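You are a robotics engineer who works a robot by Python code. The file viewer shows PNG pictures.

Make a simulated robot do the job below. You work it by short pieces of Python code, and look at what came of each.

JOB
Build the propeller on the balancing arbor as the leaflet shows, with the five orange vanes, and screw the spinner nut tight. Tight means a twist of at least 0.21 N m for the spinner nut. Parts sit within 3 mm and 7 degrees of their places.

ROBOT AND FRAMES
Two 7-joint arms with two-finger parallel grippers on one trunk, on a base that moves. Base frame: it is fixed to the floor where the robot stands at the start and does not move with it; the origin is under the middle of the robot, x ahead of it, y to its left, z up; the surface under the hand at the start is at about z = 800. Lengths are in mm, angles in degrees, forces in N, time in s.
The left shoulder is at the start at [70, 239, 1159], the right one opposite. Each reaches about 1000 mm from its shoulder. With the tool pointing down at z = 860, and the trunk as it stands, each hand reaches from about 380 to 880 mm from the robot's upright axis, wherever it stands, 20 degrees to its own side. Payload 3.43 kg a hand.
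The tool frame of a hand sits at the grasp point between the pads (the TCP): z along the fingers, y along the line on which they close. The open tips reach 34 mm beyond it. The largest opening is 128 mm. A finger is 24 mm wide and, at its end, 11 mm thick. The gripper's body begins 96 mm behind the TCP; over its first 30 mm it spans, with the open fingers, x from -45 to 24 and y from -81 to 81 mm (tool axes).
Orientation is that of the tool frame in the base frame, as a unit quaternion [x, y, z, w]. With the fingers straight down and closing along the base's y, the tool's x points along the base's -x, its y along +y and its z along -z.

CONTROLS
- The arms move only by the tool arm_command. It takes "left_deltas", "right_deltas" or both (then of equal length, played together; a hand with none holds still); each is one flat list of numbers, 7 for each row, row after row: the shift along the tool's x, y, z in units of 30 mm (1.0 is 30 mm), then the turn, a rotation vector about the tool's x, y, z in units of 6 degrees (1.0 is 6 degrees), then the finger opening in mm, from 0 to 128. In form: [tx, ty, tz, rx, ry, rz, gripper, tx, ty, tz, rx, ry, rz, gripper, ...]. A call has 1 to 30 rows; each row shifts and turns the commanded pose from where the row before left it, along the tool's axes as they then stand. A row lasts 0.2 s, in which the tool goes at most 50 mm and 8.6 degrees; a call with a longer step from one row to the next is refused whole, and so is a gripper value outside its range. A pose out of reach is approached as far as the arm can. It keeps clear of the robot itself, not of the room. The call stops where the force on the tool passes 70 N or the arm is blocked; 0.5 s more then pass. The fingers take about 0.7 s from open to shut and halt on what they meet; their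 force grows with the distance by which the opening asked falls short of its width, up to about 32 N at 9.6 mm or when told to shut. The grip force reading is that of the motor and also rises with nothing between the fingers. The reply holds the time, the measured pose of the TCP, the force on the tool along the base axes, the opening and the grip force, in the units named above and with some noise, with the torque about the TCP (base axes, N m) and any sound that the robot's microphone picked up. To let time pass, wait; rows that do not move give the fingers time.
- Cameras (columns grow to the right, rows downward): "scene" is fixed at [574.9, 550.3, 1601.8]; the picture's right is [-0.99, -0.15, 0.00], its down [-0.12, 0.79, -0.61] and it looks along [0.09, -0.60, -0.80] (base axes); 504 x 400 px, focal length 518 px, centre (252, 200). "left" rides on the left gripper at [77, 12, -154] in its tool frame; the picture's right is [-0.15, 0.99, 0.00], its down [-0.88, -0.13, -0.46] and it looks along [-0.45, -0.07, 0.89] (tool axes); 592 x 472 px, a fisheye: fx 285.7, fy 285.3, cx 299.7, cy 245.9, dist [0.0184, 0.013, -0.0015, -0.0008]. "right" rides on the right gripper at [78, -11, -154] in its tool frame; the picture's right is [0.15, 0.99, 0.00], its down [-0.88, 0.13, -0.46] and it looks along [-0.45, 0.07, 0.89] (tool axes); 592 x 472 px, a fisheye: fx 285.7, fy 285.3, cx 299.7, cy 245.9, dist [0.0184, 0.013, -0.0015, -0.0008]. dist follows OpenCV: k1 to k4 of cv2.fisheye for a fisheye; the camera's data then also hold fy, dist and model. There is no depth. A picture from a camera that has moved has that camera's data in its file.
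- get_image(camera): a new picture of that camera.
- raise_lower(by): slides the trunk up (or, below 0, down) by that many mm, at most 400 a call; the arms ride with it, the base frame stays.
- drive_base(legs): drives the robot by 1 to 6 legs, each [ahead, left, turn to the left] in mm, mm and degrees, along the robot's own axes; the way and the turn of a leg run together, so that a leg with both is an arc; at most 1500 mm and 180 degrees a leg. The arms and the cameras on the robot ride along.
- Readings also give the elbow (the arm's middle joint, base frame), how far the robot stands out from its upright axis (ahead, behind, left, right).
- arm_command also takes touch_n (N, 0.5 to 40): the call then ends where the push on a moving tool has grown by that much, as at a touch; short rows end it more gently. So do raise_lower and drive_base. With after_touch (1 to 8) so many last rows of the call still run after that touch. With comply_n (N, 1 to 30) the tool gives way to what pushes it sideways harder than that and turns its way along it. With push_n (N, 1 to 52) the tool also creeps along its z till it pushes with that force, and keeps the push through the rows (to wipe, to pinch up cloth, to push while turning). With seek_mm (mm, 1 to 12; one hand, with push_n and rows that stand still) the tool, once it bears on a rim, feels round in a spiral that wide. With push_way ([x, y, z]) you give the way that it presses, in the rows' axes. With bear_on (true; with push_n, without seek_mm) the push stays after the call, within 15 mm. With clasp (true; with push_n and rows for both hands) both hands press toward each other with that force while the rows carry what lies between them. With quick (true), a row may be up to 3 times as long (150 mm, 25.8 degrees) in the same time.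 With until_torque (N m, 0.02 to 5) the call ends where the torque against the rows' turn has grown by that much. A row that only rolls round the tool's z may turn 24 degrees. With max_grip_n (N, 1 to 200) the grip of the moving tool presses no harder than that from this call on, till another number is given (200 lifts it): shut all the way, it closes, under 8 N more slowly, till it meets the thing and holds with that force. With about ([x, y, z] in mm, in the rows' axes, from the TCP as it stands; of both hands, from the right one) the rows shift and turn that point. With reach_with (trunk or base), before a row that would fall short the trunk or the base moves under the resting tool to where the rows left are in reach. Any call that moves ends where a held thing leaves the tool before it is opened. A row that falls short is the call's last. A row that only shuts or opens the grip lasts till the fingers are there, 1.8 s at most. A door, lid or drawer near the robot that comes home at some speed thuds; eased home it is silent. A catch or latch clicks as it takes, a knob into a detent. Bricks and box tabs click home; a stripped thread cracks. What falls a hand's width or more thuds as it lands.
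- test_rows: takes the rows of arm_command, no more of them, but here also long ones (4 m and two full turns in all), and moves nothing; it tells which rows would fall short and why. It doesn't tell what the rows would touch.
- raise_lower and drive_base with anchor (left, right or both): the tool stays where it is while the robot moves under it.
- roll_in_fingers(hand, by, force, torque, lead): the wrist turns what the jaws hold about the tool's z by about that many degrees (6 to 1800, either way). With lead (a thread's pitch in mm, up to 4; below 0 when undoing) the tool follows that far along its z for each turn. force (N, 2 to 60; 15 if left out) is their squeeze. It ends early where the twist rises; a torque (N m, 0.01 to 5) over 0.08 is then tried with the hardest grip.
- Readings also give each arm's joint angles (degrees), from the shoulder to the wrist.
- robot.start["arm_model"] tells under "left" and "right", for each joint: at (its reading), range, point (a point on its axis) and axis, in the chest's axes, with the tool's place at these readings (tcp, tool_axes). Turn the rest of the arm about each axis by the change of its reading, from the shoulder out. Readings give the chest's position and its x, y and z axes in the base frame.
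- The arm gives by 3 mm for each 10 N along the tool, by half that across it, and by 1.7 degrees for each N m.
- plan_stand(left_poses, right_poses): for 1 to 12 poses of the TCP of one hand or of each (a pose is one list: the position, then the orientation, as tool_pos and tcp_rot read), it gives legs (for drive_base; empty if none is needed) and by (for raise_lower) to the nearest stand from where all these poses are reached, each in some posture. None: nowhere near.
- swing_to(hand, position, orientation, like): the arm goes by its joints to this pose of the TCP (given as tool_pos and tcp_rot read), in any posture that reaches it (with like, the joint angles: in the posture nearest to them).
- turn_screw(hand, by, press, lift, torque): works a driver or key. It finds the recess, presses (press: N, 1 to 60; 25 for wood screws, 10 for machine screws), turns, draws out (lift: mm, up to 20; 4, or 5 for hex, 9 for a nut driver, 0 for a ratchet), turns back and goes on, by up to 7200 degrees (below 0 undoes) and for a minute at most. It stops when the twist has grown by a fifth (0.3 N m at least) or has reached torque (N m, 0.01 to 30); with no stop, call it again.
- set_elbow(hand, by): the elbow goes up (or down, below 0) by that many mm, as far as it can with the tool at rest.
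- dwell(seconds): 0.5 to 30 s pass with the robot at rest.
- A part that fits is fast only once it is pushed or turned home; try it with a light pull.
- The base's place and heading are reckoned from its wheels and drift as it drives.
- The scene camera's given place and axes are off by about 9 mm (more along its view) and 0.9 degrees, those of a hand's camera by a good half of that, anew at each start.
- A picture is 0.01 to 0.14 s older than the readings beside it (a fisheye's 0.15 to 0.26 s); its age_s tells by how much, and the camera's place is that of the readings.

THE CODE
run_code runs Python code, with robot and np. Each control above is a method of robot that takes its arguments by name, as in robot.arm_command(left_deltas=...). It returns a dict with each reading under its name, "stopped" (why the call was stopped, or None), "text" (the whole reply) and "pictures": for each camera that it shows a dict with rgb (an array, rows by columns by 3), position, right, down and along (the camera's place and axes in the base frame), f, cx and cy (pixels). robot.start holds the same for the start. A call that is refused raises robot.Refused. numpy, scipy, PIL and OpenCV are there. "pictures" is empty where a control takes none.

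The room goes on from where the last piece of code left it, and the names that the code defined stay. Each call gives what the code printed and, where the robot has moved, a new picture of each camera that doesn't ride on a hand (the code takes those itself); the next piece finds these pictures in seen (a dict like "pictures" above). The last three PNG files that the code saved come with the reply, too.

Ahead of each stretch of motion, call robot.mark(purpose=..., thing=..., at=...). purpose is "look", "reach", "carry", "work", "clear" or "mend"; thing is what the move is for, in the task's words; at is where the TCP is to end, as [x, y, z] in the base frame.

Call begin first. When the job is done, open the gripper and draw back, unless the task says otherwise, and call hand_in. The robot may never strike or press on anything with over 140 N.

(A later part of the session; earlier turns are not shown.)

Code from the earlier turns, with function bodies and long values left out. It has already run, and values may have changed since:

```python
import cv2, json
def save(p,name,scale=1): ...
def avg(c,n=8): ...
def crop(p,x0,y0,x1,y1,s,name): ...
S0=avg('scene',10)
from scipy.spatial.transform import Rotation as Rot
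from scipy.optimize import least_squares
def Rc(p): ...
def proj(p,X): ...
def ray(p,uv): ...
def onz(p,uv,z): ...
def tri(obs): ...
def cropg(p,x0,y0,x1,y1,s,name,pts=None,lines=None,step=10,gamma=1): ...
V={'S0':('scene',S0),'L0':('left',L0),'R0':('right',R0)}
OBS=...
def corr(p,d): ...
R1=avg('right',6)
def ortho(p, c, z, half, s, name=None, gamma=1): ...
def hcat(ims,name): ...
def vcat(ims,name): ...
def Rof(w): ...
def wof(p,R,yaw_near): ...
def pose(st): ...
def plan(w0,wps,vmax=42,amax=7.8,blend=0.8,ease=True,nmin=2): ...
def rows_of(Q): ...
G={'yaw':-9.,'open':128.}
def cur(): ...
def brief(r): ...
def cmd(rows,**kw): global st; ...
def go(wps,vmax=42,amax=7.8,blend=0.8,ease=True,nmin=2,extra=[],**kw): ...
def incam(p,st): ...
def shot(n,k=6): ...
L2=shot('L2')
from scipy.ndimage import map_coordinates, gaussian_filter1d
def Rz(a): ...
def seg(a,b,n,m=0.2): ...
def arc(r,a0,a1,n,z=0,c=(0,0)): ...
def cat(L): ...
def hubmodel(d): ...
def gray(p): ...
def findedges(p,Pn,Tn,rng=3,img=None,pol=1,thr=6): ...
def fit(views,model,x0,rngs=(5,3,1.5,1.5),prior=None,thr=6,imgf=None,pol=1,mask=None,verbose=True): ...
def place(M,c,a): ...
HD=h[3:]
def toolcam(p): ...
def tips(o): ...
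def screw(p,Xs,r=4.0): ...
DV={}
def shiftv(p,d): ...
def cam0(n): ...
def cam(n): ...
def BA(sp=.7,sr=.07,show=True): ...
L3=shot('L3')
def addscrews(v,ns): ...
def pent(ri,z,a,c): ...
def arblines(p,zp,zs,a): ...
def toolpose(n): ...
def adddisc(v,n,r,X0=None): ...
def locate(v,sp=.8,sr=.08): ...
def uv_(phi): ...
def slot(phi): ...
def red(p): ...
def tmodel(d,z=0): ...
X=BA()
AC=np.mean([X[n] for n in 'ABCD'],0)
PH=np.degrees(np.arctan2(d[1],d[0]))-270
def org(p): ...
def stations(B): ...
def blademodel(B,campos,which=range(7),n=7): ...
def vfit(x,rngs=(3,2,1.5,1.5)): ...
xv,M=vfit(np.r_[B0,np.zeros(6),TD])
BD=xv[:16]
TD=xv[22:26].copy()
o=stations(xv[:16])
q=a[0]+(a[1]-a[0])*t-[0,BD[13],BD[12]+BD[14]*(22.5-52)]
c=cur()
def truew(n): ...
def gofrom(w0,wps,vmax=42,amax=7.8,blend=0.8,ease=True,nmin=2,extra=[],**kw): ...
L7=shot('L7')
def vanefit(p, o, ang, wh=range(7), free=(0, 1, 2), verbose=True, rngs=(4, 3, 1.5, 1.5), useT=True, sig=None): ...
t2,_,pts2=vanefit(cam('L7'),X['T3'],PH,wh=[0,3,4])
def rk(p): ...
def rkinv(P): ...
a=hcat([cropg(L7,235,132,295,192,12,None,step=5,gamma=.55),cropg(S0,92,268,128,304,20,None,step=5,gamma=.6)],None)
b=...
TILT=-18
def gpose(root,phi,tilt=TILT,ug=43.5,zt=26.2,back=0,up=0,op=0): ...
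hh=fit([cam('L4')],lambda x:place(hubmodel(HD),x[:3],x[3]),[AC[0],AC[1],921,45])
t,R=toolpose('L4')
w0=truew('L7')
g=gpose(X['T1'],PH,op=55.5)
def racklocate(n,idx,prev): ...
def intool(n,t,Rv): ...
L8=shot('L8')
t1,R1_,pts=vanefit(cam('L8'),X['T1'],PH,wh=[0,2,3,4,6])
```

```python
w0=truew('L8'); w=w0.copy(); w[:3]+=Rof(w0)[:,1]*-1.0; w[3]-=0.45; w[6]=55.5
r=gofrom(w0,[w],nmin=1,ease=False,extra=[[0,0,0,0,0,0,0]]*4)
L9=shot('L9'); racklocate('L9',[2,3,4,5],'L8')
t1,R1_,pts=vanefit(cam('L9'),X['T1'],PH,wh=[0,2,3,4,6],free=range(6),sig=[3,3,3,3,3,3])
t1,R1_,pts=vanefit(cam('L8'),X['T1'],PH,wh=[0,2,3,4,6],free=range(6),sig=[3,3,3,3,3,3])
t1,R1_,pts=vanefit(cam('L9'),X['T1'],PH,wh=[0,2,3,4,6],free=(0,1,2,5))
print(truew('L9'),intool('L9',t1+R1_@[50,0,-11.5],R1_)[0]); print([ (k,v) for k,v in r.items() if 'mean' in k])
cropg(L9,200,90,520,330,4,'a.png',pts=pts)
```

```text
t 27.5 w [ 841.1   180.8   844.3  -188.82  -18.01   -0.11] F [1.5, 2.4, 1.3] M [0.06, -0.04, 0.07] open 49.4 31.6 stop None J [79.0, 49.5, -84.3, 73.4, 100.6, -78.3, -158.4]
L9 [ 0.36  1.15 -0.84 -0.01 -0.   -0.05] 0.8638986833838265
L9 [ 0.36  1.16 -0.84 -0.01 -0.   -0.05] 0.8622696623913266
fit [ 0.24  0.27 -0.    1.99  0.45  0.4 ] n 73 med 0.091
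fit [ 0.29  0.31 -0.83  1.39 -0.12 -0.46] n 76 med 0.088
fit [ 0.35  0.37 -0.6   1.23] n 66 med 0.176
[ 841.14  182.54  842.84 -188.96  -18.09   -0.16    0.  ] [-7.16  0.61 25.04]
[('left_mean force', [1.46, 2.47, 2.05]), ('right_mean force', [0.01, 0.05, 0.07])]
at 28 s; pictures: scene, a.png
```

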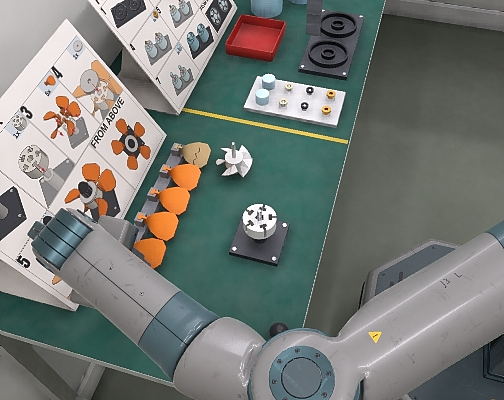

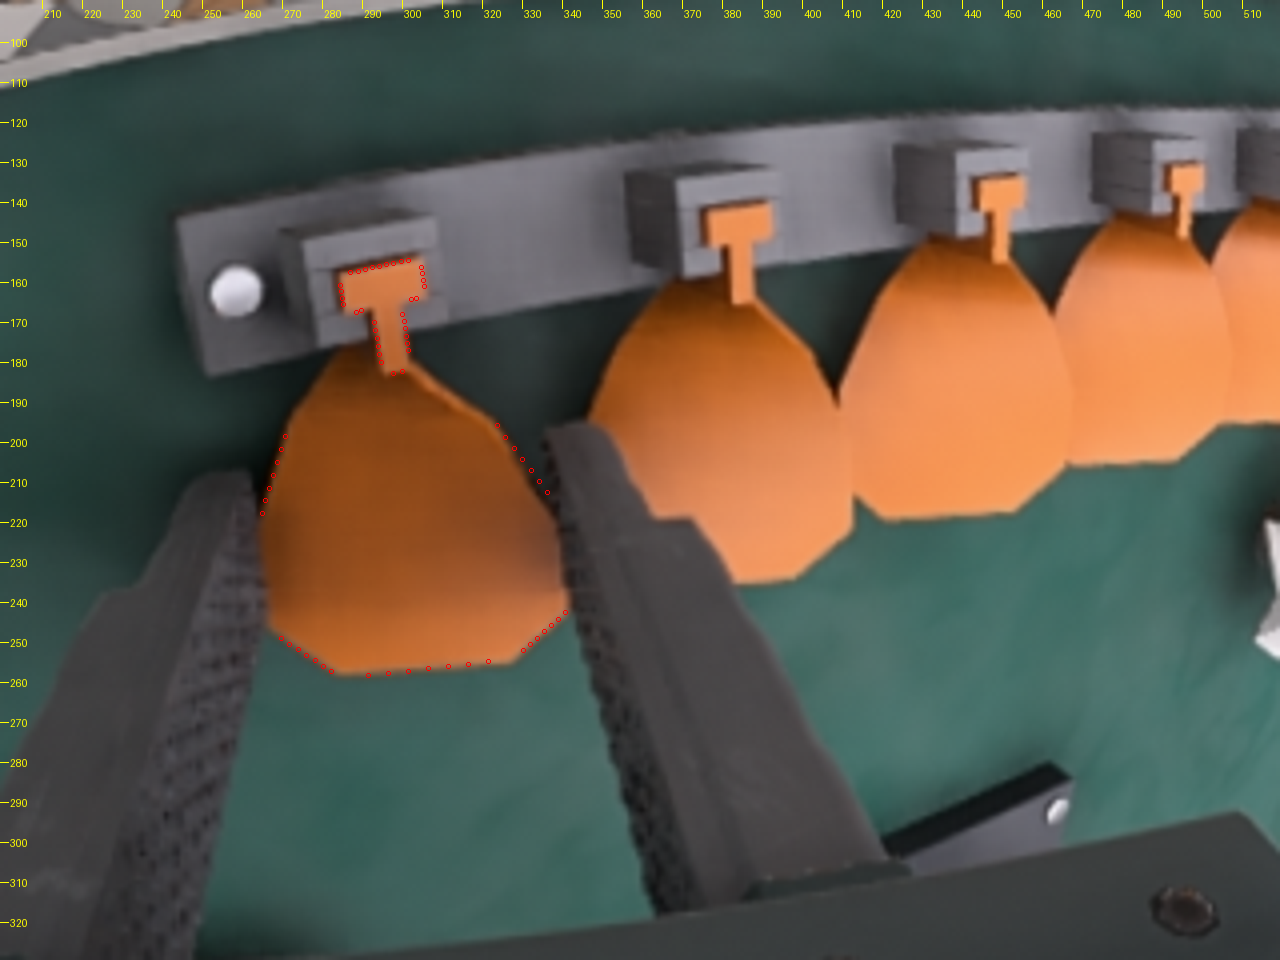

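```python
robot.mark(purpose="carry",thing="first orange vane",at=[float(a) for a in gpose(slot(-171.1),-171.1)[:3]])
w0=truew('L9')
r=gofrom(w0,[w0+[.25,.5,3,0,0,0,0],w0+[.25,.5,28,0,0,0,0]],vmax=5,ease=False,touch_n=12)
L10=shot('L10'); racklocate('L10',[2,3,4,5],'L9')
tv,Rv=intool('L9',t1,Rz(PH))
for n in ['L9','L10']:
    a,b,pts=vanefit(toolcam(V[n][1]),tv,Rv,wh=[0,2,3,4,6],free=range(6),sig=[3,3,3,3,3,3])
print(truew('L10'))
cropg(L10,200,90,520,330,4,'a.png',pts=pts)
```

```text
t 29.2 w [ 838.6   182.    870.6  -188.95  -18.15   -0.31] F [-0.1, -0.1, -0.7] M [0.0, -0.01, 0.04] open 49.4 32.6 stop None J [82.6, 50.2, -86.0, 74.5, 102.5, -79.9, -157.6]
L10 [-0.43  0.58 -0.99 -0.    0.   -0.05] 0.8210430990824898
L10 [-0.43  0.58 -0.99 -0.    0.   -0.05] 0.8213653482713561
fit [-0.11 -0.1   0.59  1.99  0.44  0.4 ] n 73 med 0.091
fit [-0.1   0.11  0.03  1.83  0.02  0.36] n 73 med 0.113
[ 839.68  182.83  867.94 -189.06  -18.18   -0.23    0.  ]
at 29 s; pictures: scene, a.png
```

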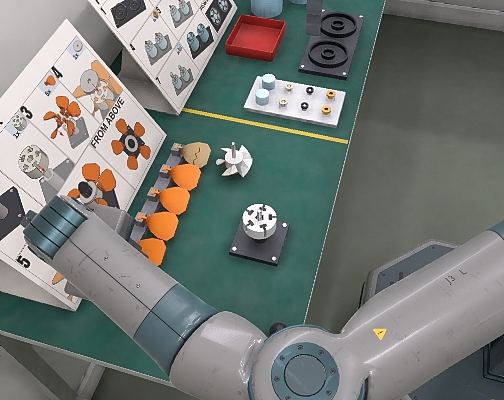

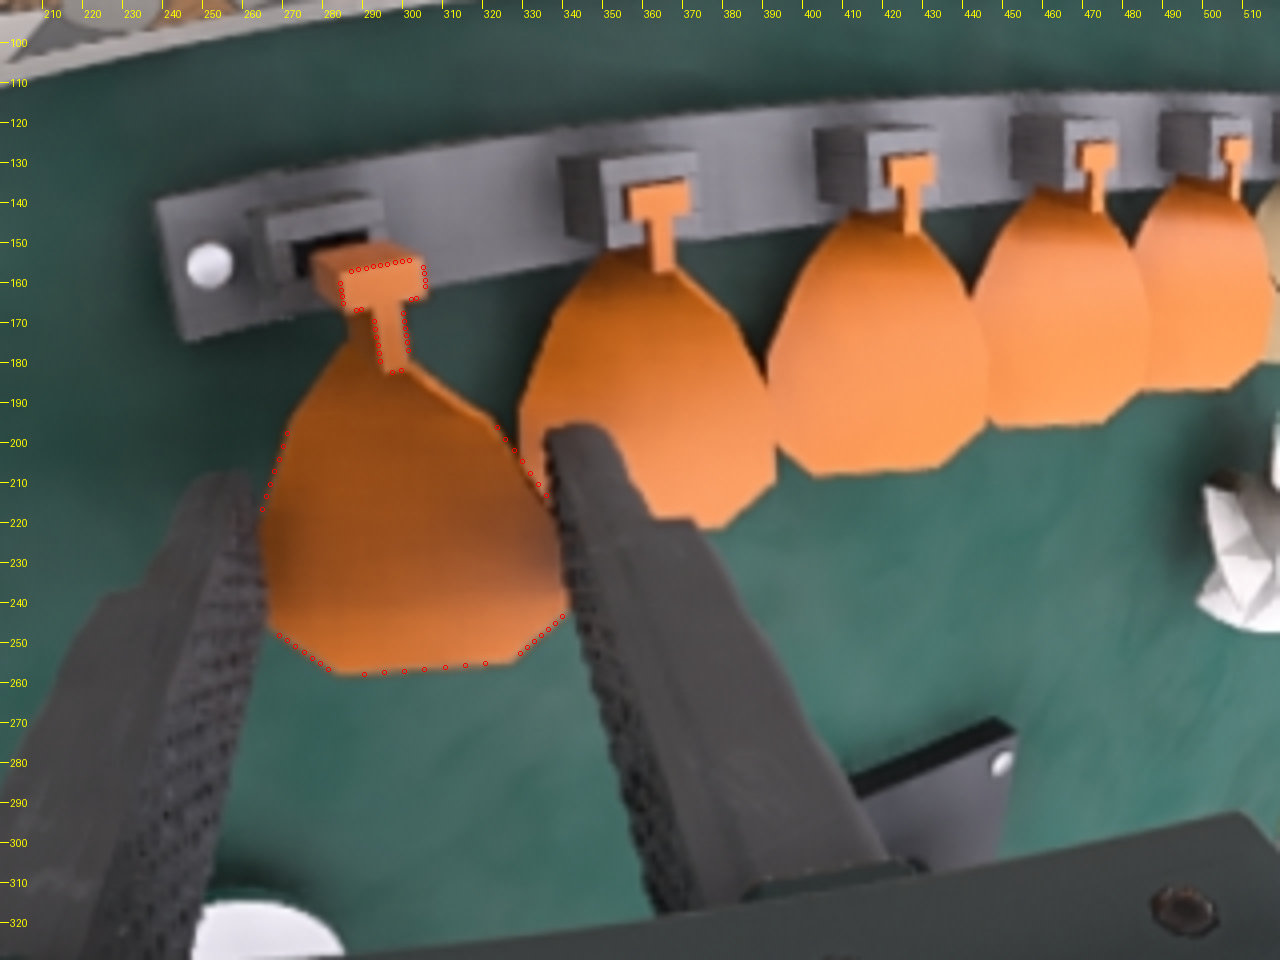

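```python
items=[(n,0,range(7)) for n in ['L6','L7','L8']]+[('L6',1,[0,1,4,6]),('L7',1,[0,1,6]),('L8',1,[0,4,6]),('L10',1,[4,6])]+[(n,2,[2,3,4]) for n in ['L6','L7','L8','L10']]+[(n,3,[3,4]) for n in ['L6','L8','L10']]+[('S0',i,[0,1,2,3,4,6]) for i in range(5)]+[('L1',i,range(7)) for i in range(5)]
VN=['L6','L7','L8','L10','S0','L1']
def vfit(x,rngs=(2,1.5)):
    C={vn:cam(vn) for vn in VN}; I={vn:red(C[vn]) for vn in C}
    def M(x,it):
        vn,i,wh=it; j=20+3*VN.index(vn); o=X['T1']-uv_(PH)[1]*60*i+x[j:j+3]
        cp=Rz(PH).T@(C[vn]['position']-o)
        return place(cat([blademodel(x[:16],cp,wh)]+([tmodel(x[16:20])] if vn not in('S0','L1') else [])),o,PH)
    for rng in rngs:
        E=[findedges(C[it[0]],*M(x,it),rng,I[it[0]]) for it in items]
        def f(x): return np.concatenate([((proj(C[it[0]],M(x,it)[0])-q)*n).sum(1)[ok] for it,(q,n,ok) in zip(items,E)]+[x[20:]/10,[(x[15]-2)*.5,(x[0]-22.5)*3]])
        s=least_squares(f,x,loss='cauchy',f_scale=.3,max_nfev=12); x=s.x
    print(np.median(np.abs(s.fun))); return x
xv=vfit(np.r_[BD,TD,np.zeros(18)]); print(xv[:12].reshape(4,3),xv[12:16],xv[14]*57.3,xv[16:20],xv[20:].reshape(-1,3))
BD=xv[:16].copy(); TD=xv[16:20].copy()
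for n in ['L6','L7','L8']: vanefit(cam(n),X['T1'],PH,free=range(6),sig=[3,3,3,3,3,3])
for n in ['L9','L10']: a,b,pts=vanefit(toolcam(V[n][1]),tv,Rv,wh=[0,2,3,4,6],free=range(6),sig=[3,3,3,3,3,3])
HUB=fit([cam('L5b')],lambda x:place(hubmodel(HD),x[:3],x[3]),[AC[0],AC[1],872,45])
DV['S1']=DV['S0']; fit([cam('S1'),cam('R2')],lambda x:place(hubmodel(HD),x[:3],x[3]),HUB,rngs=(2,1.5))
```

```text
0.10358771027805322
[[22.5  17.14 43.13]
 [41.   25.26 30.13]
 [58.91 26.25 24.86]
 [68.93 15.07 22.31]] [-11.94  -0.04  -0.02   2.38] -0.9251624532066803 [ 2.93  6.11  2.19 12.95] [[-0.09  0.07 -0.08]
 [ 0.05  0.4   0.31]
 [-0.2  -0.12 -0.21]
 [-0.17  0.02 -0.04]
 [-0.32  0.69  1.01]
 [-0.65  0.32 -0.07]]
fit [ 0.02 -0.17  0.66  0.46  0.35 -0.16] n 90 med 0.097
fit [ 0.12 -0.12 -0.27  0.45 -0.27 -0.4 ] n 90 med 0.08
fit [ 0.41  0.42 -1.27  0.85 -0.43 -0.42] n 90 med 0.088
fit [ 0.1   0.16 -0.31  1.81 -0.06  0.1 ] n 76 med 0.067
fit [ 0.08  0.34 -0.76  1.62 -0.43  0.08] n 72 med 0.084
fit [641.45  55.06 871.85  44.53] n 205 med 0.126
fit [642.13  54.62 870.48  44.6 ] n 415 med 0.178
at 29 s; pictures: none, as the robot has not moved
```

```python
HUB=np.array([641.6,55.1,871.5,44.55]); RS=(HD[1]+HD[2])/2; print(HD,RS)
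BIAS=Rot.from_rotvec(np.radians([-.6,.7,0])).as_matrix()
def target(hub,k,a,b,up,op=0):
    phi=hub[3]-72*k; R=Rz(phi)@(b@BIAS).T; p=hub[:3]+uv_(phi)[0]*RS+[0,0,up]-R@a
    return np.r_[wof(p,R,phi),op]
wt=target(HUB,3,a,b,27); w0=truew('L10'); print(w0,wt)
m1=w0+(wt-w0)*.2; m1[2]=wt[2]+30
m2=wt.copy(); m2[2]+=48
r=gofrom(w0,[w0+[0,0,30,0,0,0,0],m1,m2,wt],vmax=34,blend=.6)
L11=shot('L11')
cropg(L11,0,0,592,400,2,'b.png',pts=proj(cam('L11'),list(X.values())),step=50)
cropg(L11,220,80,380,270,6,'a.png')
```

```text
[28.91 15.27 21.3   6.06  2.1   6.57] 18.281819136512382
[ 839.68  182.83  867.94 -189.06  -18.18   -0.23    0.  ] [ 580.26   53.44  911.69 -171.34  -17.07   -0.43    0.  ]
t 32.5 w [ 580.6    53.8   915.6  -171.65  -17.01   -0.9 ] F [0.2, 0.0, -0.1] M [0.0, 0.02, -0.02] open 49.4 31.8 stop None J [86.1, 57.9, -87.6, 134.6, 87.4, -73.8, -85.8]
at 33 s; pictures: scene, b.png, a.png
```

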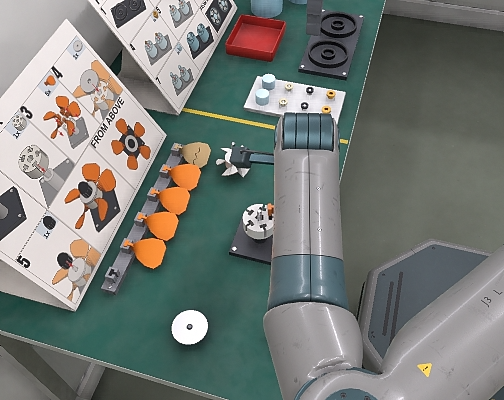

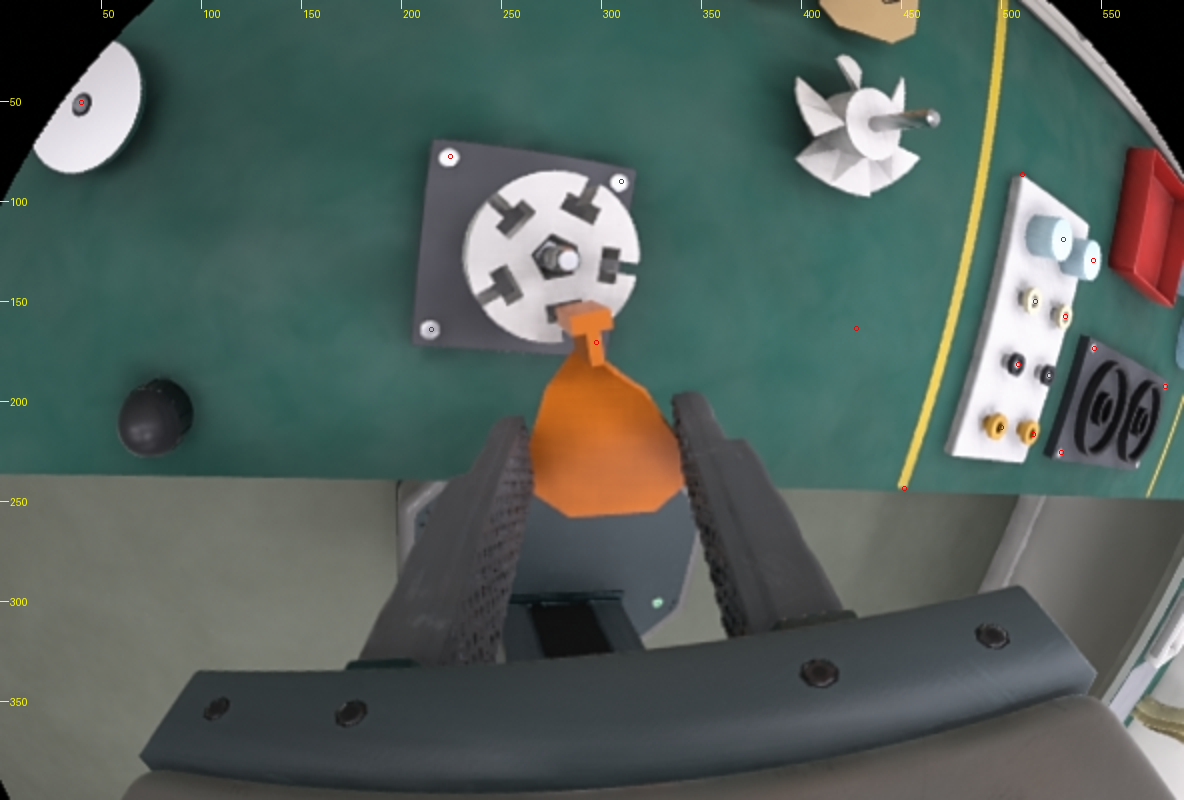

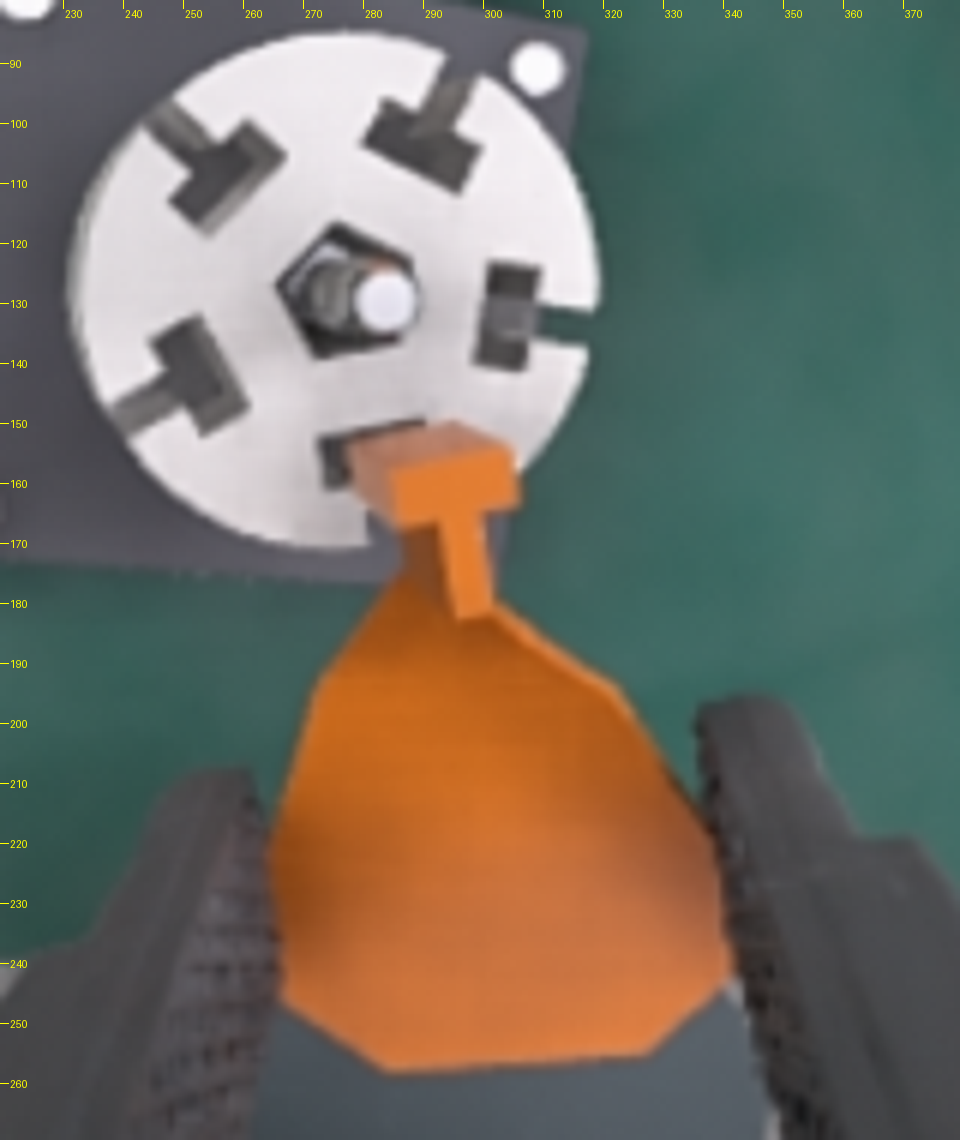

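```python
addscrews('L11','ACD'); addscrews('L11',['n1','n2']); OBS['tape']['L11']=(451,243)
def notorange(p,Pn):
    uv=proj(p,Pn); f=p['f32']; m=cv2.dilate(((f[...,0]-f[...,2])>38).astype(np.uint8),np.ones((7,7),np.uint8))
    return map_coordinates(m,[uv[:,1],uv[:,0]],order=0,mode='nearest')==0
def hubfit(n,**k): return fit([cam(n)],lambda x:place(hubmodel(HD),x[:3],x[3]),HUB,mask=notorange,rngs=(6,4,2,1.5),**k)
OBS['hub2']={}
for n in ['L11','L5b']:
    hh=hubfit(n); OBS['hub2'][n]=tuple(proj(cam(n),hh[:3])[0])
hh=fit([cam('S1')],lambda x:place(hubmodel(HD),x[:3],x[3]),HUB,rngs=(2,1.5)); OBS['hub2']['S0']=tuple(proj(cam('S1'),hh[:3])[0])
OBS['rs'].pop('S0'); OBS['rs'].pop('L1'); OBS['rs']['L8']=(258.7,161.6); OBS['rs']['L10']=(251.9,156)
X=BA(sp=.9)
AC=np.mean([X[n] for n in 'ABCD'],0); print(AC)
hh=fit([cam('L11')],lambda x:place(hubmodel(x[3:]),(x[0],x[1],X['hub2'][2]),x[2]),[*X['hub2'][:2],44.5,*HD],mask=notorange)
hh2=fit([cam('L2')],lambda x:place(hubmodel(x[3:]),(x[0],x[1],X['hub'][2]),x[2]),[*X['hub'][:2],29,*HD])
```

```text
L11 A [309.1   90.95] [671.97  13.84   3.91]
L11 C [224.01  78.35] [683.61  86.67   3.89]
L11 D [214.55 164.42] [610.91  98.34   4.05]
L11 n1 [529.3 226.1] [ 501.55 -410.44    4.15]
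L11 n2 [546.16 173.58] [ 600.1  -427.08    3.98]
fit [641.2   55.92 871.04  44.52] n 172 med 0.157
fit [641.45  55.06 871.85  44.53] n 205 med 0.127
fit [640.66  62.12 881.25  44.67] n 207 med 0.102
scene [ 1.25  3.02 -9.95 -0.73 -0.26  1.68]
left [-0.13  2.04  6.31 -0.53 -0.19 -0.21]
right [-2.35  1.25 -1.63  0.18  0.24  0.44]
S0 [-0.06  0.13  0.03  0.01 -0.01 -0.01]
L0 [-0.27 -0.16  0.02 -0.01  0.01 -0.06]
R0 [ 0.22  0.23 -0.17  0.06 -0.    0.08]
L1 [ 0.92 -1.23 -1.22  0.04  0.   -0.04]
R1 [-0.19 -0.4   0.29 -0.03  0.02 -0.1 ]
L2 [-0.23 -0.3  -0.48  0.02  0.01  0.12]
L3 [-0.53  0.08  1.03 -0.04 -0.01 -0.01]
L4 [ 0.39  0.81 -1.02  0.03 -0.    0.11]
L5 [-0.08 -0.03 -0.85 -0.01  0.01  0.01]
L5b [-0.04  0.4   0.07  0.01 -0.01  0.06]
L6 [-0.81 -0.64  1.85  0.03 -0.06  0.03]
L7 [ 1.31  0.82  1.48 -0.03  0.01 -0.09]
L8 [ 0.28  0.4  -0.41  0.03  0.   -0.04]
L9 [-0.12  0.52 -0.44  0.01 -0.   -0.01]
L10 [-0.67 -0.03 -0.49  0.02 -0.   -0.07]
L11 [ 0.12 -0.75  0.99 -0.02  0.03  0.01]
tip [-0.13  0.4  -0.09] cost 91.99221383166642
A [672.25  12.78 810.62] max res 0.34
B [599.23  24.56 810.78] max res 0.23
C [683.85  85.83 810.67] max res 0.69
D [611.13  97.78 810.72] max res 0.31
hub [ 606.   -117.75  821.37] max res 0.26
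plate [732.54 243.13 816.55] max res 0.21
n1 [ 500.67 -413.36  810.8 ] max res 0.27
n2 [ 599.03 -429.01  810.77] max res 0.36
n3 [ 562.37 -659.05  810.7 ] max res 0.17
blk1 [ 576.66 -338.02  819.91] max res 0.14
blk2 [ 584.84 -286.59  819.89] max res 0.07
br1 [ 624.21 -347.05  819.13] max res 0.04
br2 [ 631.88 -292.85  821.03] max res 0.13
y1 [ 529.29 -329.89  822.22] max res 0.16
y2 [ 537.63 -278.71  822.21] max res 0.04
wc [ 719.24 -279.01  807.46] max res 0.2
tape [ 487.28 -209.99  797.71] max res 0.64
tc [574.31 355.31 797.63] max res 0.19
b1 [ 671.08 -352.76  832.71] max res 0.07
b2 [ 679.29 -301.66  832.62] max res 0.28
T1 [882.23 168.34 832.37] max res 0.45
T2 [872.76 109.24 832.43] max res 0.44
T3 [863.22  50.15 832.4 ] max res 0.12
T4 [853.73  -9.06 832.39] max res 0.53
T5 [844.15 -68.26 832.39] max res 0.67
rs [885.43 186.02 813.1 ] max res 0.21
lf1 [932.7  233.77 801.88] max res 0.37
hub2 [641.46  55.02 871.97] max res 0.05
[641.61  55.24 810.7 ]
fit [641.44  55.04  44.42  28.98  15.25  21.52   6.18   2.22   6.74] n 173 med 0.086
fit [ 605.9  -117.74   29.06   29.08   15.35   21.42    6.1     2.12    6.61] n 209 med 0.098
at 33 s; pictures: none, as the robot has not moved
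```

```python
HD=hh[3:].copy(); RS=(HD[1]+HD[2])/2; HUB=np.array([*X['hub2'],44.45])
def measure(n,k,a0,b0,draw=True):
    hub=hubfit(n,verbose=False)
    a,b,pts=vanefit(toolcam(V[n][1]),a0,b0,wh=[0,2,3,4,6],free=range(6),sig=[3,3,3,3,3,3],useT=True,verbose=True)
    p,R=toolpose(n); phi=hub[3]-72*k; Rs=Rz(phi); s=hub[:3]+Rs[:,0]*RS
    Rt=R@b@BIAS; top=p+R@a; bot=top+Rt@[0,0,-22]
    print('hub',hub,'root bottom in slot axes',Rs.T@(bot-s),'top',Rs.T@(top-s),'rot',np.degrees(Rot.from_matrix(Rs.T@Rt).as_rotvec()))
    if draw:
        box=np.array([[TD[0],-TD[1],0],[-TD[0],-TD[1],0],[-TD[0],TD[1],0]])
        cropg(V[n][1],220,80,380,270,6,'a.png',pts=np.r_[pts,proj(cam(n),place(hubmodel(HD),hub[:3],hub[3])[0])],lines=[proj(cam(n),box@Rt.T+bot)])
    return hub,a,b
def vanefit(p,o,ang,wh=range(7),free=(0,1,2),verbose=True,rngs=(4,3,1.5,1.5),useT=True,sig=None,imgf=None):
    R0=Rz(ang) if np.isscalar(ang) else ang
    def full(x): y=np.zeros(6); y[list(free)]=x; return y
    def PR(x):
        y=full(x); return o+R0@y[:3],R0@Rot.from_rotvec(np.radians(y[3:])).as_matrix()
    m=cat([blademodel(BD,R0.T@(p['position']-o),wh)]+([tmodel(TD)] if useT else []))
    def M(x):
        t,R=PR(x); return m[0]@R.T+t,m[1]@R.T
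    x=fit([p],M,np.zeros(len(free)),rngs=rngs,imgf=imgf or (lambda p:p['f32'][...,0]-.8*p['f32'][...,2]),verbose=verbose,prior=None if sig is None else (lambda x:.15*x/np.array(sig)))
    return *PR(x),proj(p,M(x)[0])
for n in ['L6','L7','L8']: vanefit(cam(n),X['T1'],PH,free=range(6),sig=[3,3,3,3,3,3])
for n in ['L9','L10']: vanefit(toolcam(V[n][1]),tv,Rv,wh=[0,2,3,4,6],free=range(6),sig=[3,3,3,3,3,3])
hub,a,b=measure('L11',3,tv,Rv)
print(truew('L11'),target(hub,3,a,b,23.5))
```

```text
fit [-0.2  -0.3   1.    0.77  0.49 -0.13] n 90 med 0.057
fit [ 0.09  0.13 -0.48  0.69 -0.24 -0.42] n 90 med 0.078
fit [ 0.25  0.22 -0.87  0.93 -0.38 -0.38] n 90 med 0.082
fit [-0.33 -0.18  0.95  1.87  0.14  0.1 ] n 76 med 0.071
fit [-0.15  0.22 -0.17  1.64 -0.47  0.01] n 70 med 0.056
fit [-0.1   0.38 -0.6   2.01 -0.66 -0.33] n 76 med 0.072
hub [641.44  55.04 871.97  44.42] root bottom in slot axes [-0.23  1.04  8.32] top [-0.51  0.89 30.32] rot [ 0.39 -0.72 -0.64]
[ 580.55   52.9   915.69 -171.63  -17.06   -0.93    0.  ] [ 579.76   53.1   908.38 -171.09  -16.68   -0.2     0.  ]
at 33 s; pictures: a.png
```

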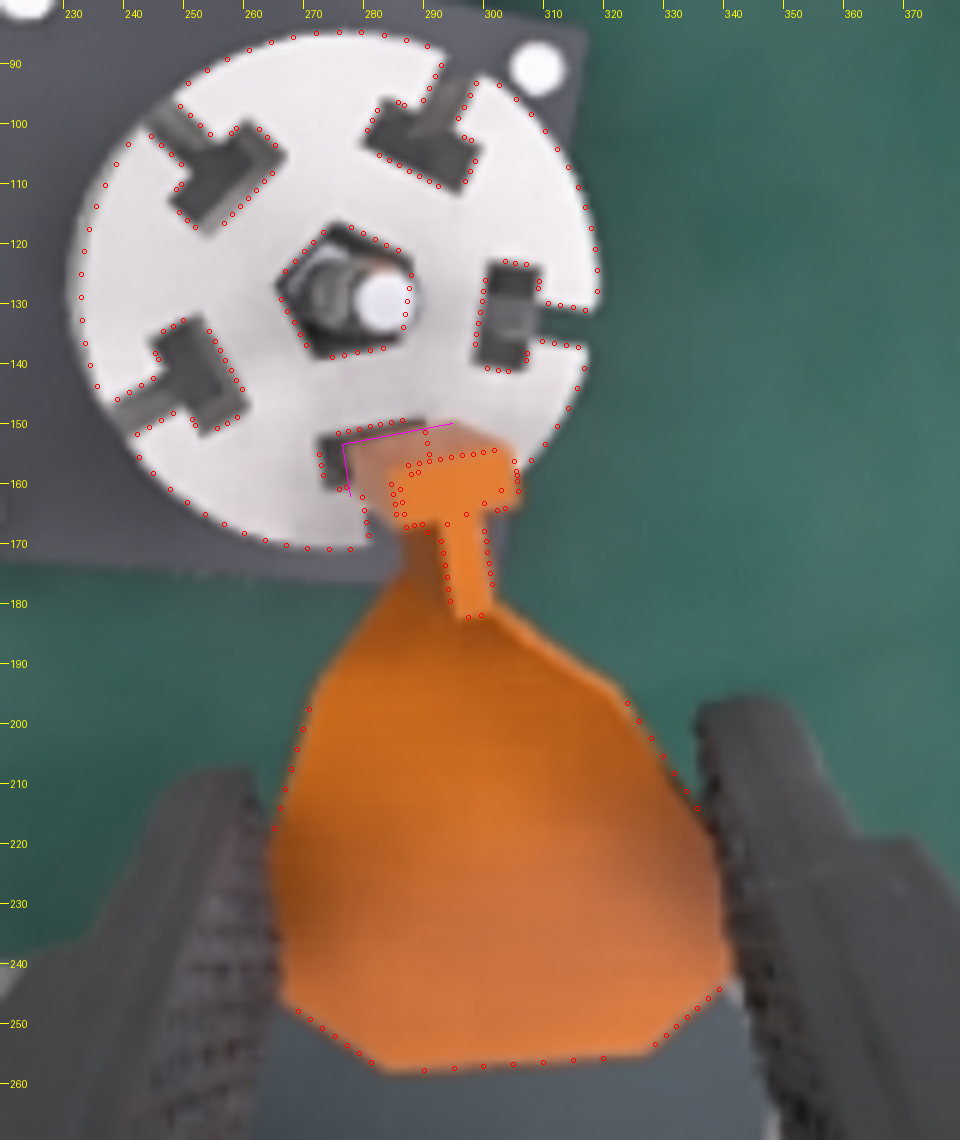

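```python
BIAS=Rot.from_rotvec(np.radians([-.8,.8,0])).as_matrix()
r=gofrom(truew('L11'),[target(hub,3,a,b,23.8)],vmax=4,extra=[[0]*7])
L12=shot('L12'); DV['L12']=DV['L11'].copy()
hub,a,b=measure('L12',3,tv,Rv)
print(truew('L12'),target(hub,3,a,b,23.5))
```

```text
t 33.6 w [ 580.7    51.7   908.9  -170.72  -17.07   -0.  ] F [-0.4, -0.8, -0.6] M [-0.05, 0.0, 0.05] open 49.4 32.2 stop None J [85.4, 57.9, -88.0, 135.5, 84.9, -73.4, -83.9]
fit [-0.08  0.38 -0.96  1.89 -0.88 -0.22] n 76 med 0.106
hub [641.4   54.04 873.14  44.54] root bottom in slot axes [-0.87  0.24  1.61] top [-0.85  0.17 23.61] rot [0.19 0.06 0.38]
[ 580.54   51.84  909.83 -170.74  -17.19   -0.02    0.  ] [ 579.71   52.13  909.78 -171.1   -17.     -0.08    0.  ]
at 34 s; pictures: scene, a.png
```

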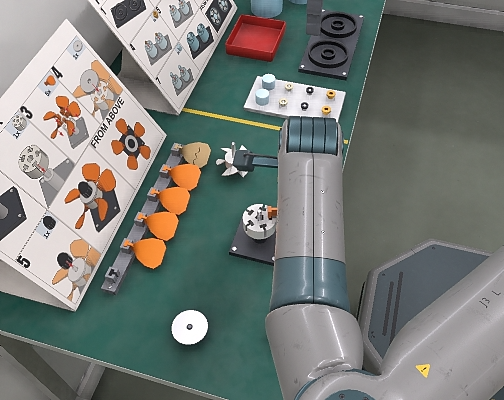

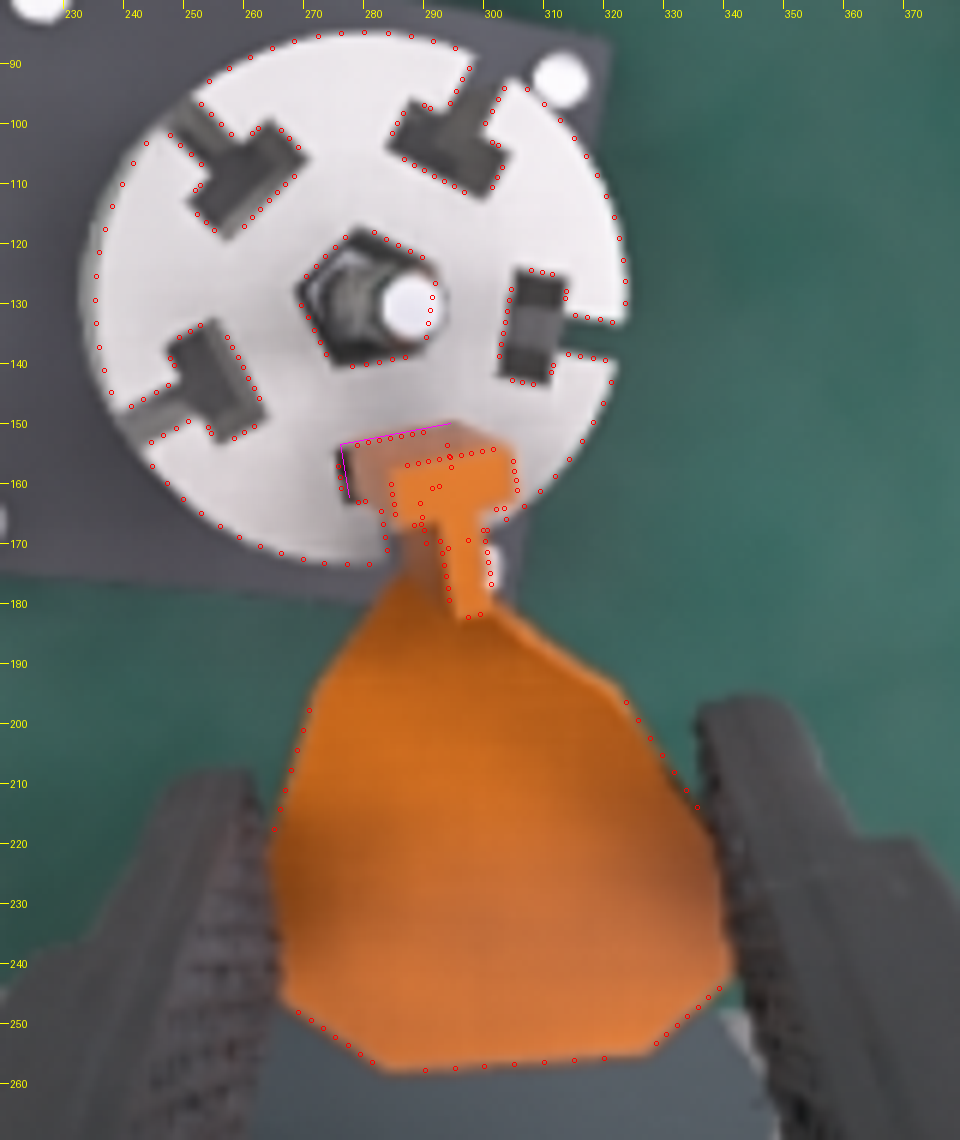

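```python
r=gofrom(truew('L12'),[target(hub,3,a,b,23.0),target(hub,3,a,b,19)],vmax=1.0,ease=False,blend=.1,touch_n=2.5)
L13=shot('L13'); DV['L13']=DV['L11'].copy()
hub,a,b=measure('L13',3,tv,Rv)
print(truew('L13'))
```

```text
t 35.2 w [ 579.6    51.7   904.6  -171.18  -17.06   -0.16] F [-0.3, 0.2, -0.3] M [0.01, 0.0, 0.01] open 49.4 32.1 stop None J [84.8, 57.9, -88.2, 135.4, 84.4, -73.1, -84.5]
fit [-0.09  0.36 -0.95  1.9  -0.89 -0.2 ] n 76 med 0.113
hub [641.34  54.95 871.69  44.41] root bottom in slot axes [ 0.04  0.03 -3.17] top [ 0.03 -0.01 18.83] rot [ 0.09 -0.01 -0.03]
[ 579.6    53.21  903.64 -171.29  -17.07   -0.08    0.  ]
at 35 s; pictures: scene, a.png
```

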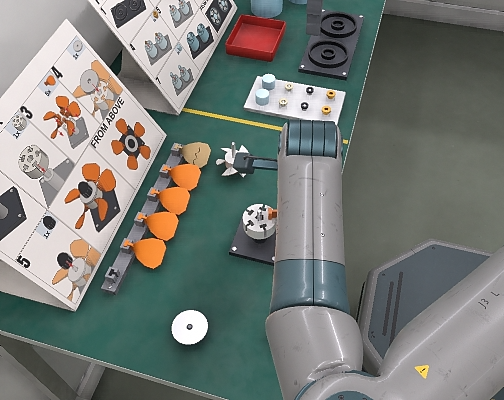

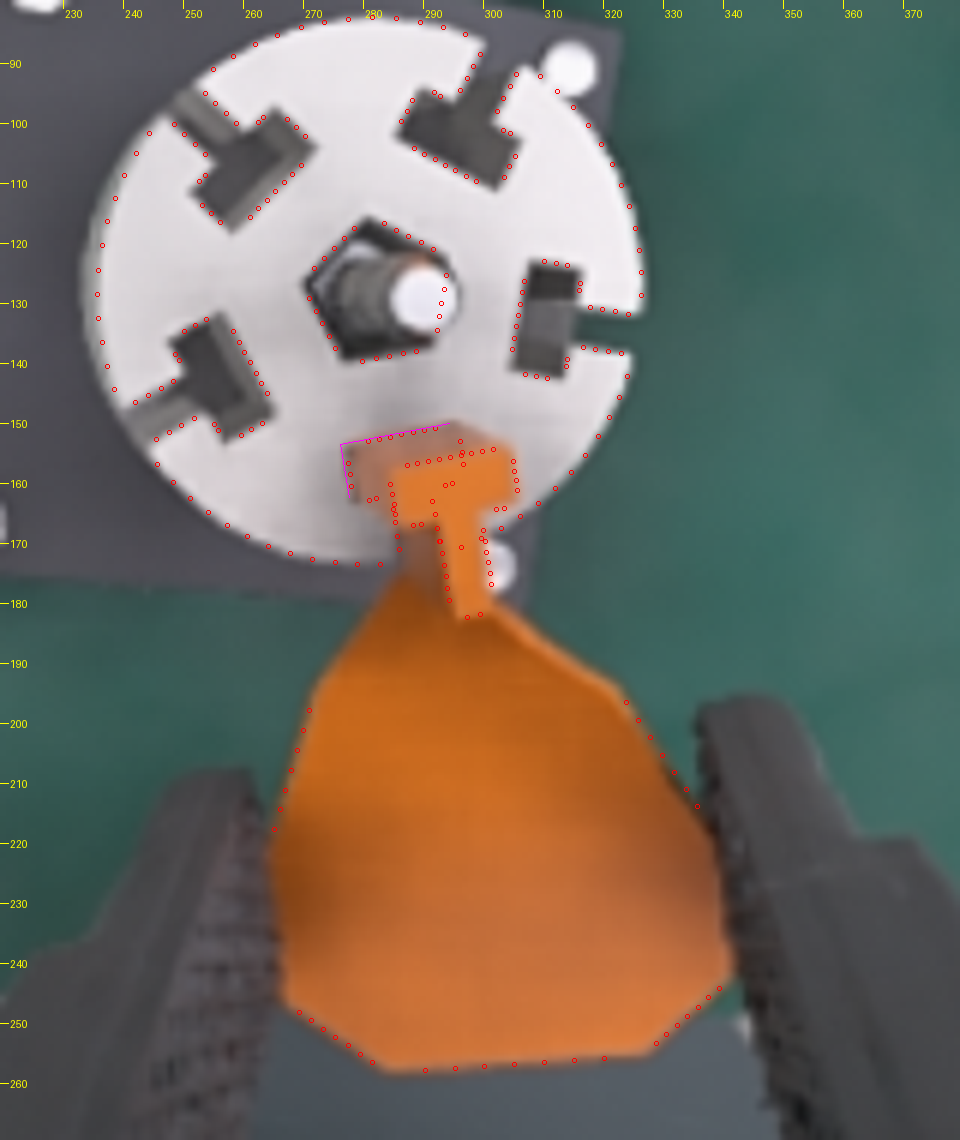

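```python
r=gofrom(truew('L13'),[target(hub,3,a,b,-2)],vmax=2.0,ease=False,blend=.1,touch_n=3.5)
L14=shot('L14'); DV['L14']=DV['L11'].copy()
hub,a,b=measure('L14',3,tv,Rv)
print(truew('L14'))
```

```text
t 37.9 w [ 577.8    52.7   883.2  -171.19  -16.59   -0.12] F [-1.5, -0.7, 0.3] M [-0.03, -0.04, -0.03] open 49.4 31.9 stop None J [82.5, 57.7, -89.4, 135.0, 81.4, -72.2, -84.6]
fit [ 0.04  0.51 -1.1   1.83 -0.85 -0.34] n 76 med 0.136
hub [641.99  54.55 870.85  43.81] root bottom in slot axes [  0.84   0.4  -24.18] top [ 0.86  0.54 -2.18] rot [-0.37  0.05  0.37]
[ 579.59   52.47  881.97 -171.35  -16.69   -0.04    0.  ]
at 38 s; pictures: scene, a.png
```

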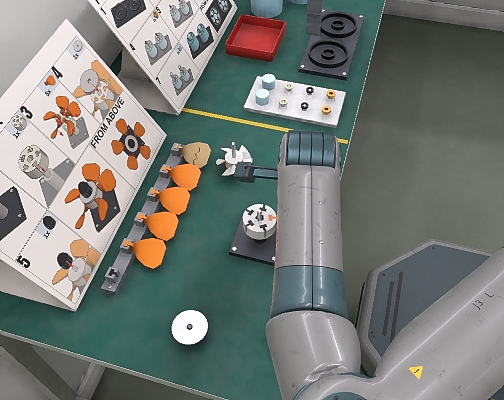

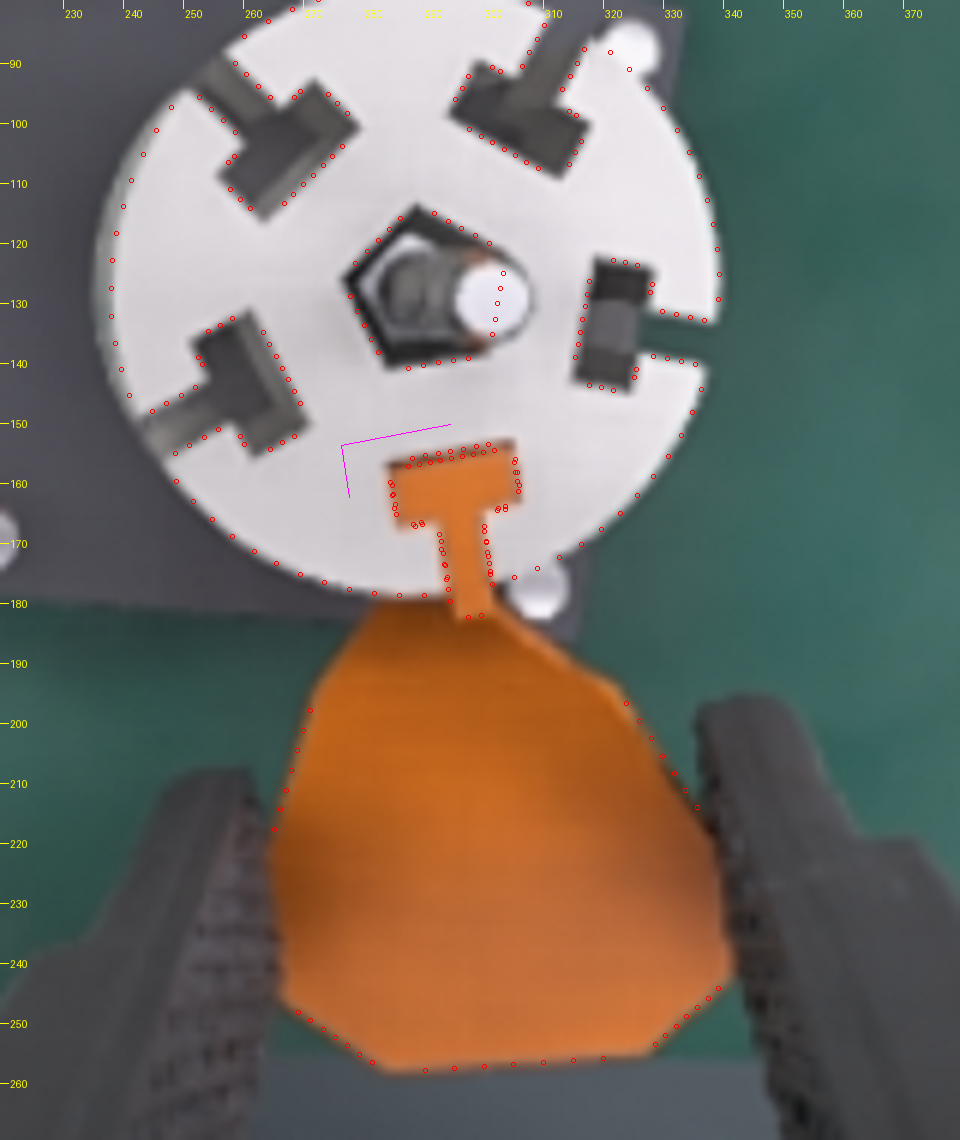

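```python
w0=truew('L14')
r=gofrom(w0,[w0+[0,0,-3,0,0,0,0]],vmax=.6,ease=False,blend=.1,touch_n=2.5)
L15=shot('L15'); DV['L15']=DV['L11'].copy()
hub,a,b=measure('L15',3,tv,Rv)
print(truew('L15'))
```

```text
t 39.1 w [ 578.5    53.6   881.2  -171.54  -16.72    0.03] F [-0.8, -2.4, 1.9] M [-0.08, -0.08, -0.08] open 49.4 31.8 stop None J [82.3, 57.7, -89.5, 135.1, 81.1, -72.0, -84.6]
fit [ 0.34  0.28 -0.53  1.57  0.01 -0.01] n 76 med 0.188
hub [640.94  54.32 873.14  43.68] root bottom in slot axes [  0.16   0.22 -26.03] top [ 0.54  0.46 -4.03] rot [-0.62  1.01  0.7 ]
[ 579.15   52.33  881.75 -171.49  -16.71    0.05    0.  ]
at 39 s; pictures: scene, a.png
```

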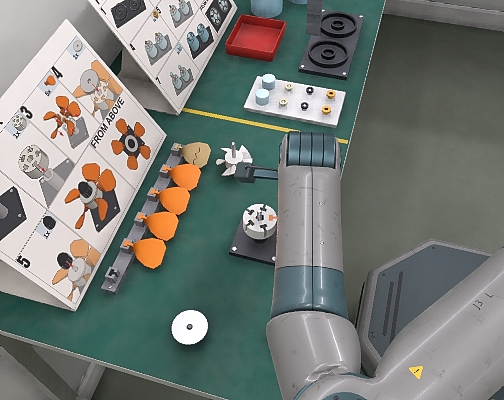

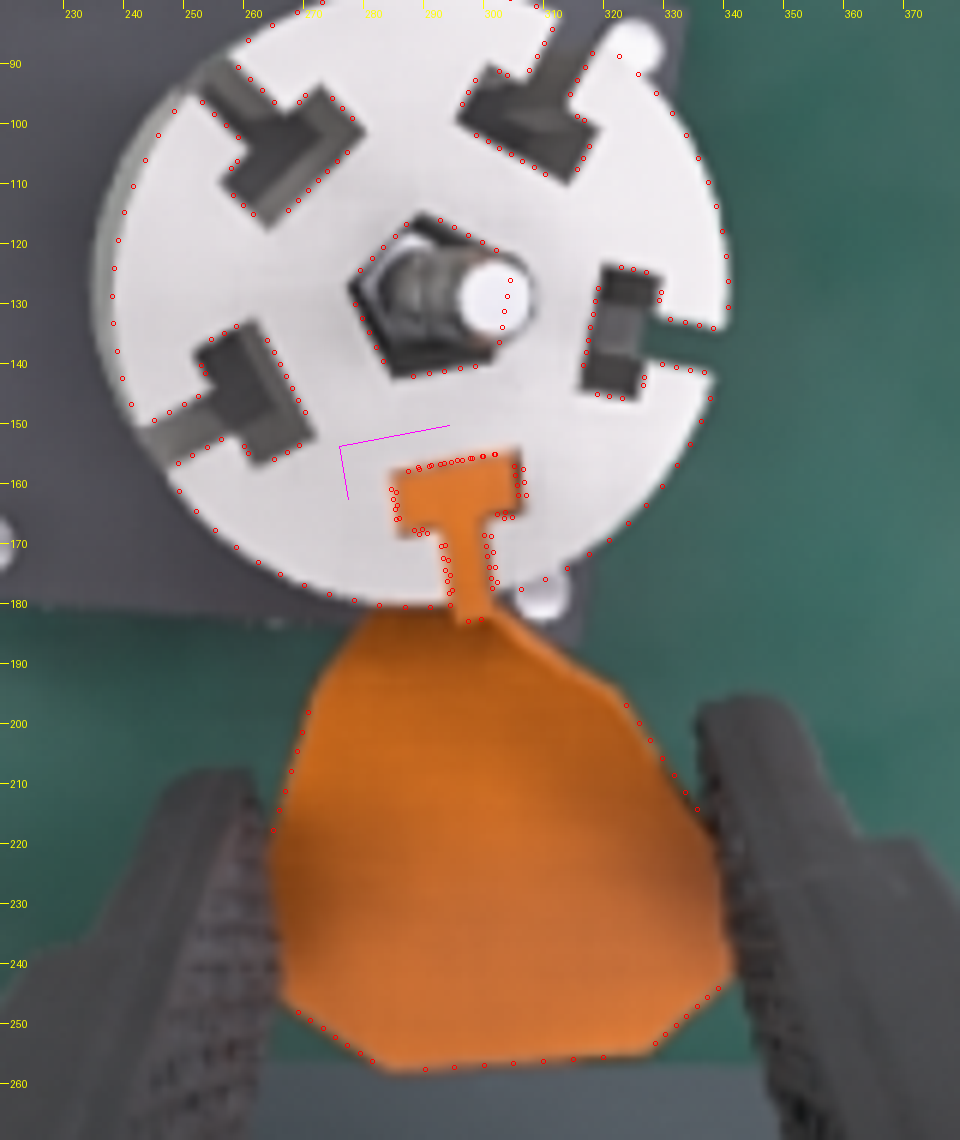

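```python
def gpose(root,phi,tilt=-18,ug=43.5,zt=25.6,back=0,up=0,op=0,ty=-0.3):
    u,v=uv_(phi); w=np.array([0,0,0,phi,tilt,0,op],float); R=Rof(w); w[:3]=np.array(root)+u*ug+[0,0,-11.5+up]-R[:,2]*(zt+back)+R[:,1]*ty; return w
robot.mark(purpose="clear",thing="first orange vane",at=[577,60,945])
r=cmd([[0,0,0,0,0,0,60]]); brief(r)
Lx=shot('L16'); DV['L16']=DV['L11'].copy(); im1=cropg(Lx,220,70,380,270,4,None)
w0=truew('L16'); g=gpose(X['T2'],PH,op=58)
robot.mark(purpose="reach",thing="second orange vane",at=[float(a) for a in g[:3]])
w1=w0.copy(); w1[:3]-=Rof(w0)[:,2]*22; w2=w1+[0,0,58,0,0,0,0]
w3=w2+(g-w2)*.5; w3[2]=w2[2]-3
r=gofrom(w0,[w1,w2,w3,gpose(X['T2'],PH,back=55,op=58),gpose(X['T2'],PH,back=17,op=58)],vmax=36,blend=.6)
p=shot('L17'); racklocate('L17',[2,3,4,5],'L8')
t1,R1_,pts=vanefit(cam('L17'),X['T2'],PH,wh=[0,1,2,3,4,6],free=(0,1,2,5))
print(truew('L17'),intool('L17',t1+R1_@[50,0,-11.5],R1_)[0])
hcat([im1,cropg(p,200,70,460,270,4,None,pts=pts)],'a.png')
```

```text
t 40.0 w [ 578.5    53.4   879.5  -171.54  -16.71   -0.08] F [-0.8, -1.1, -0.6] M [0.0, -0.01, -0.04] open 60.6 0.1 stop None J [82.1, 57.7, -89.5, 135.0, 81.0, -71.9, -84.8]
t 43.3 w [ 831.6   131.1   860.7  -188.71  -18.     -0.01] F [0.3, -0.7, -0.2] M [0.0, 0.0, -0.03] open 57.4 0.1 stop None J [82.0, 47.3, -86.8, 78.0, 100.9, -77.2, -151.3]
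L17 [-0.58  1.37  1.9  -0.02  0.01 -0.04] 1.1161448881285982
L17 [-0.58  1.37  1.94 -0.02  0.01 -0.04] 1.0779850005269198
fit [ 0.06  0.02 -0.16  0.13] n 77 med 0.087
[ 832.3   132.6   861.73 -188.86  -18.08   -0.1    58.  ] [-6.41  3.23 44.15]
at 43 s; pictures: scene, a.png
```

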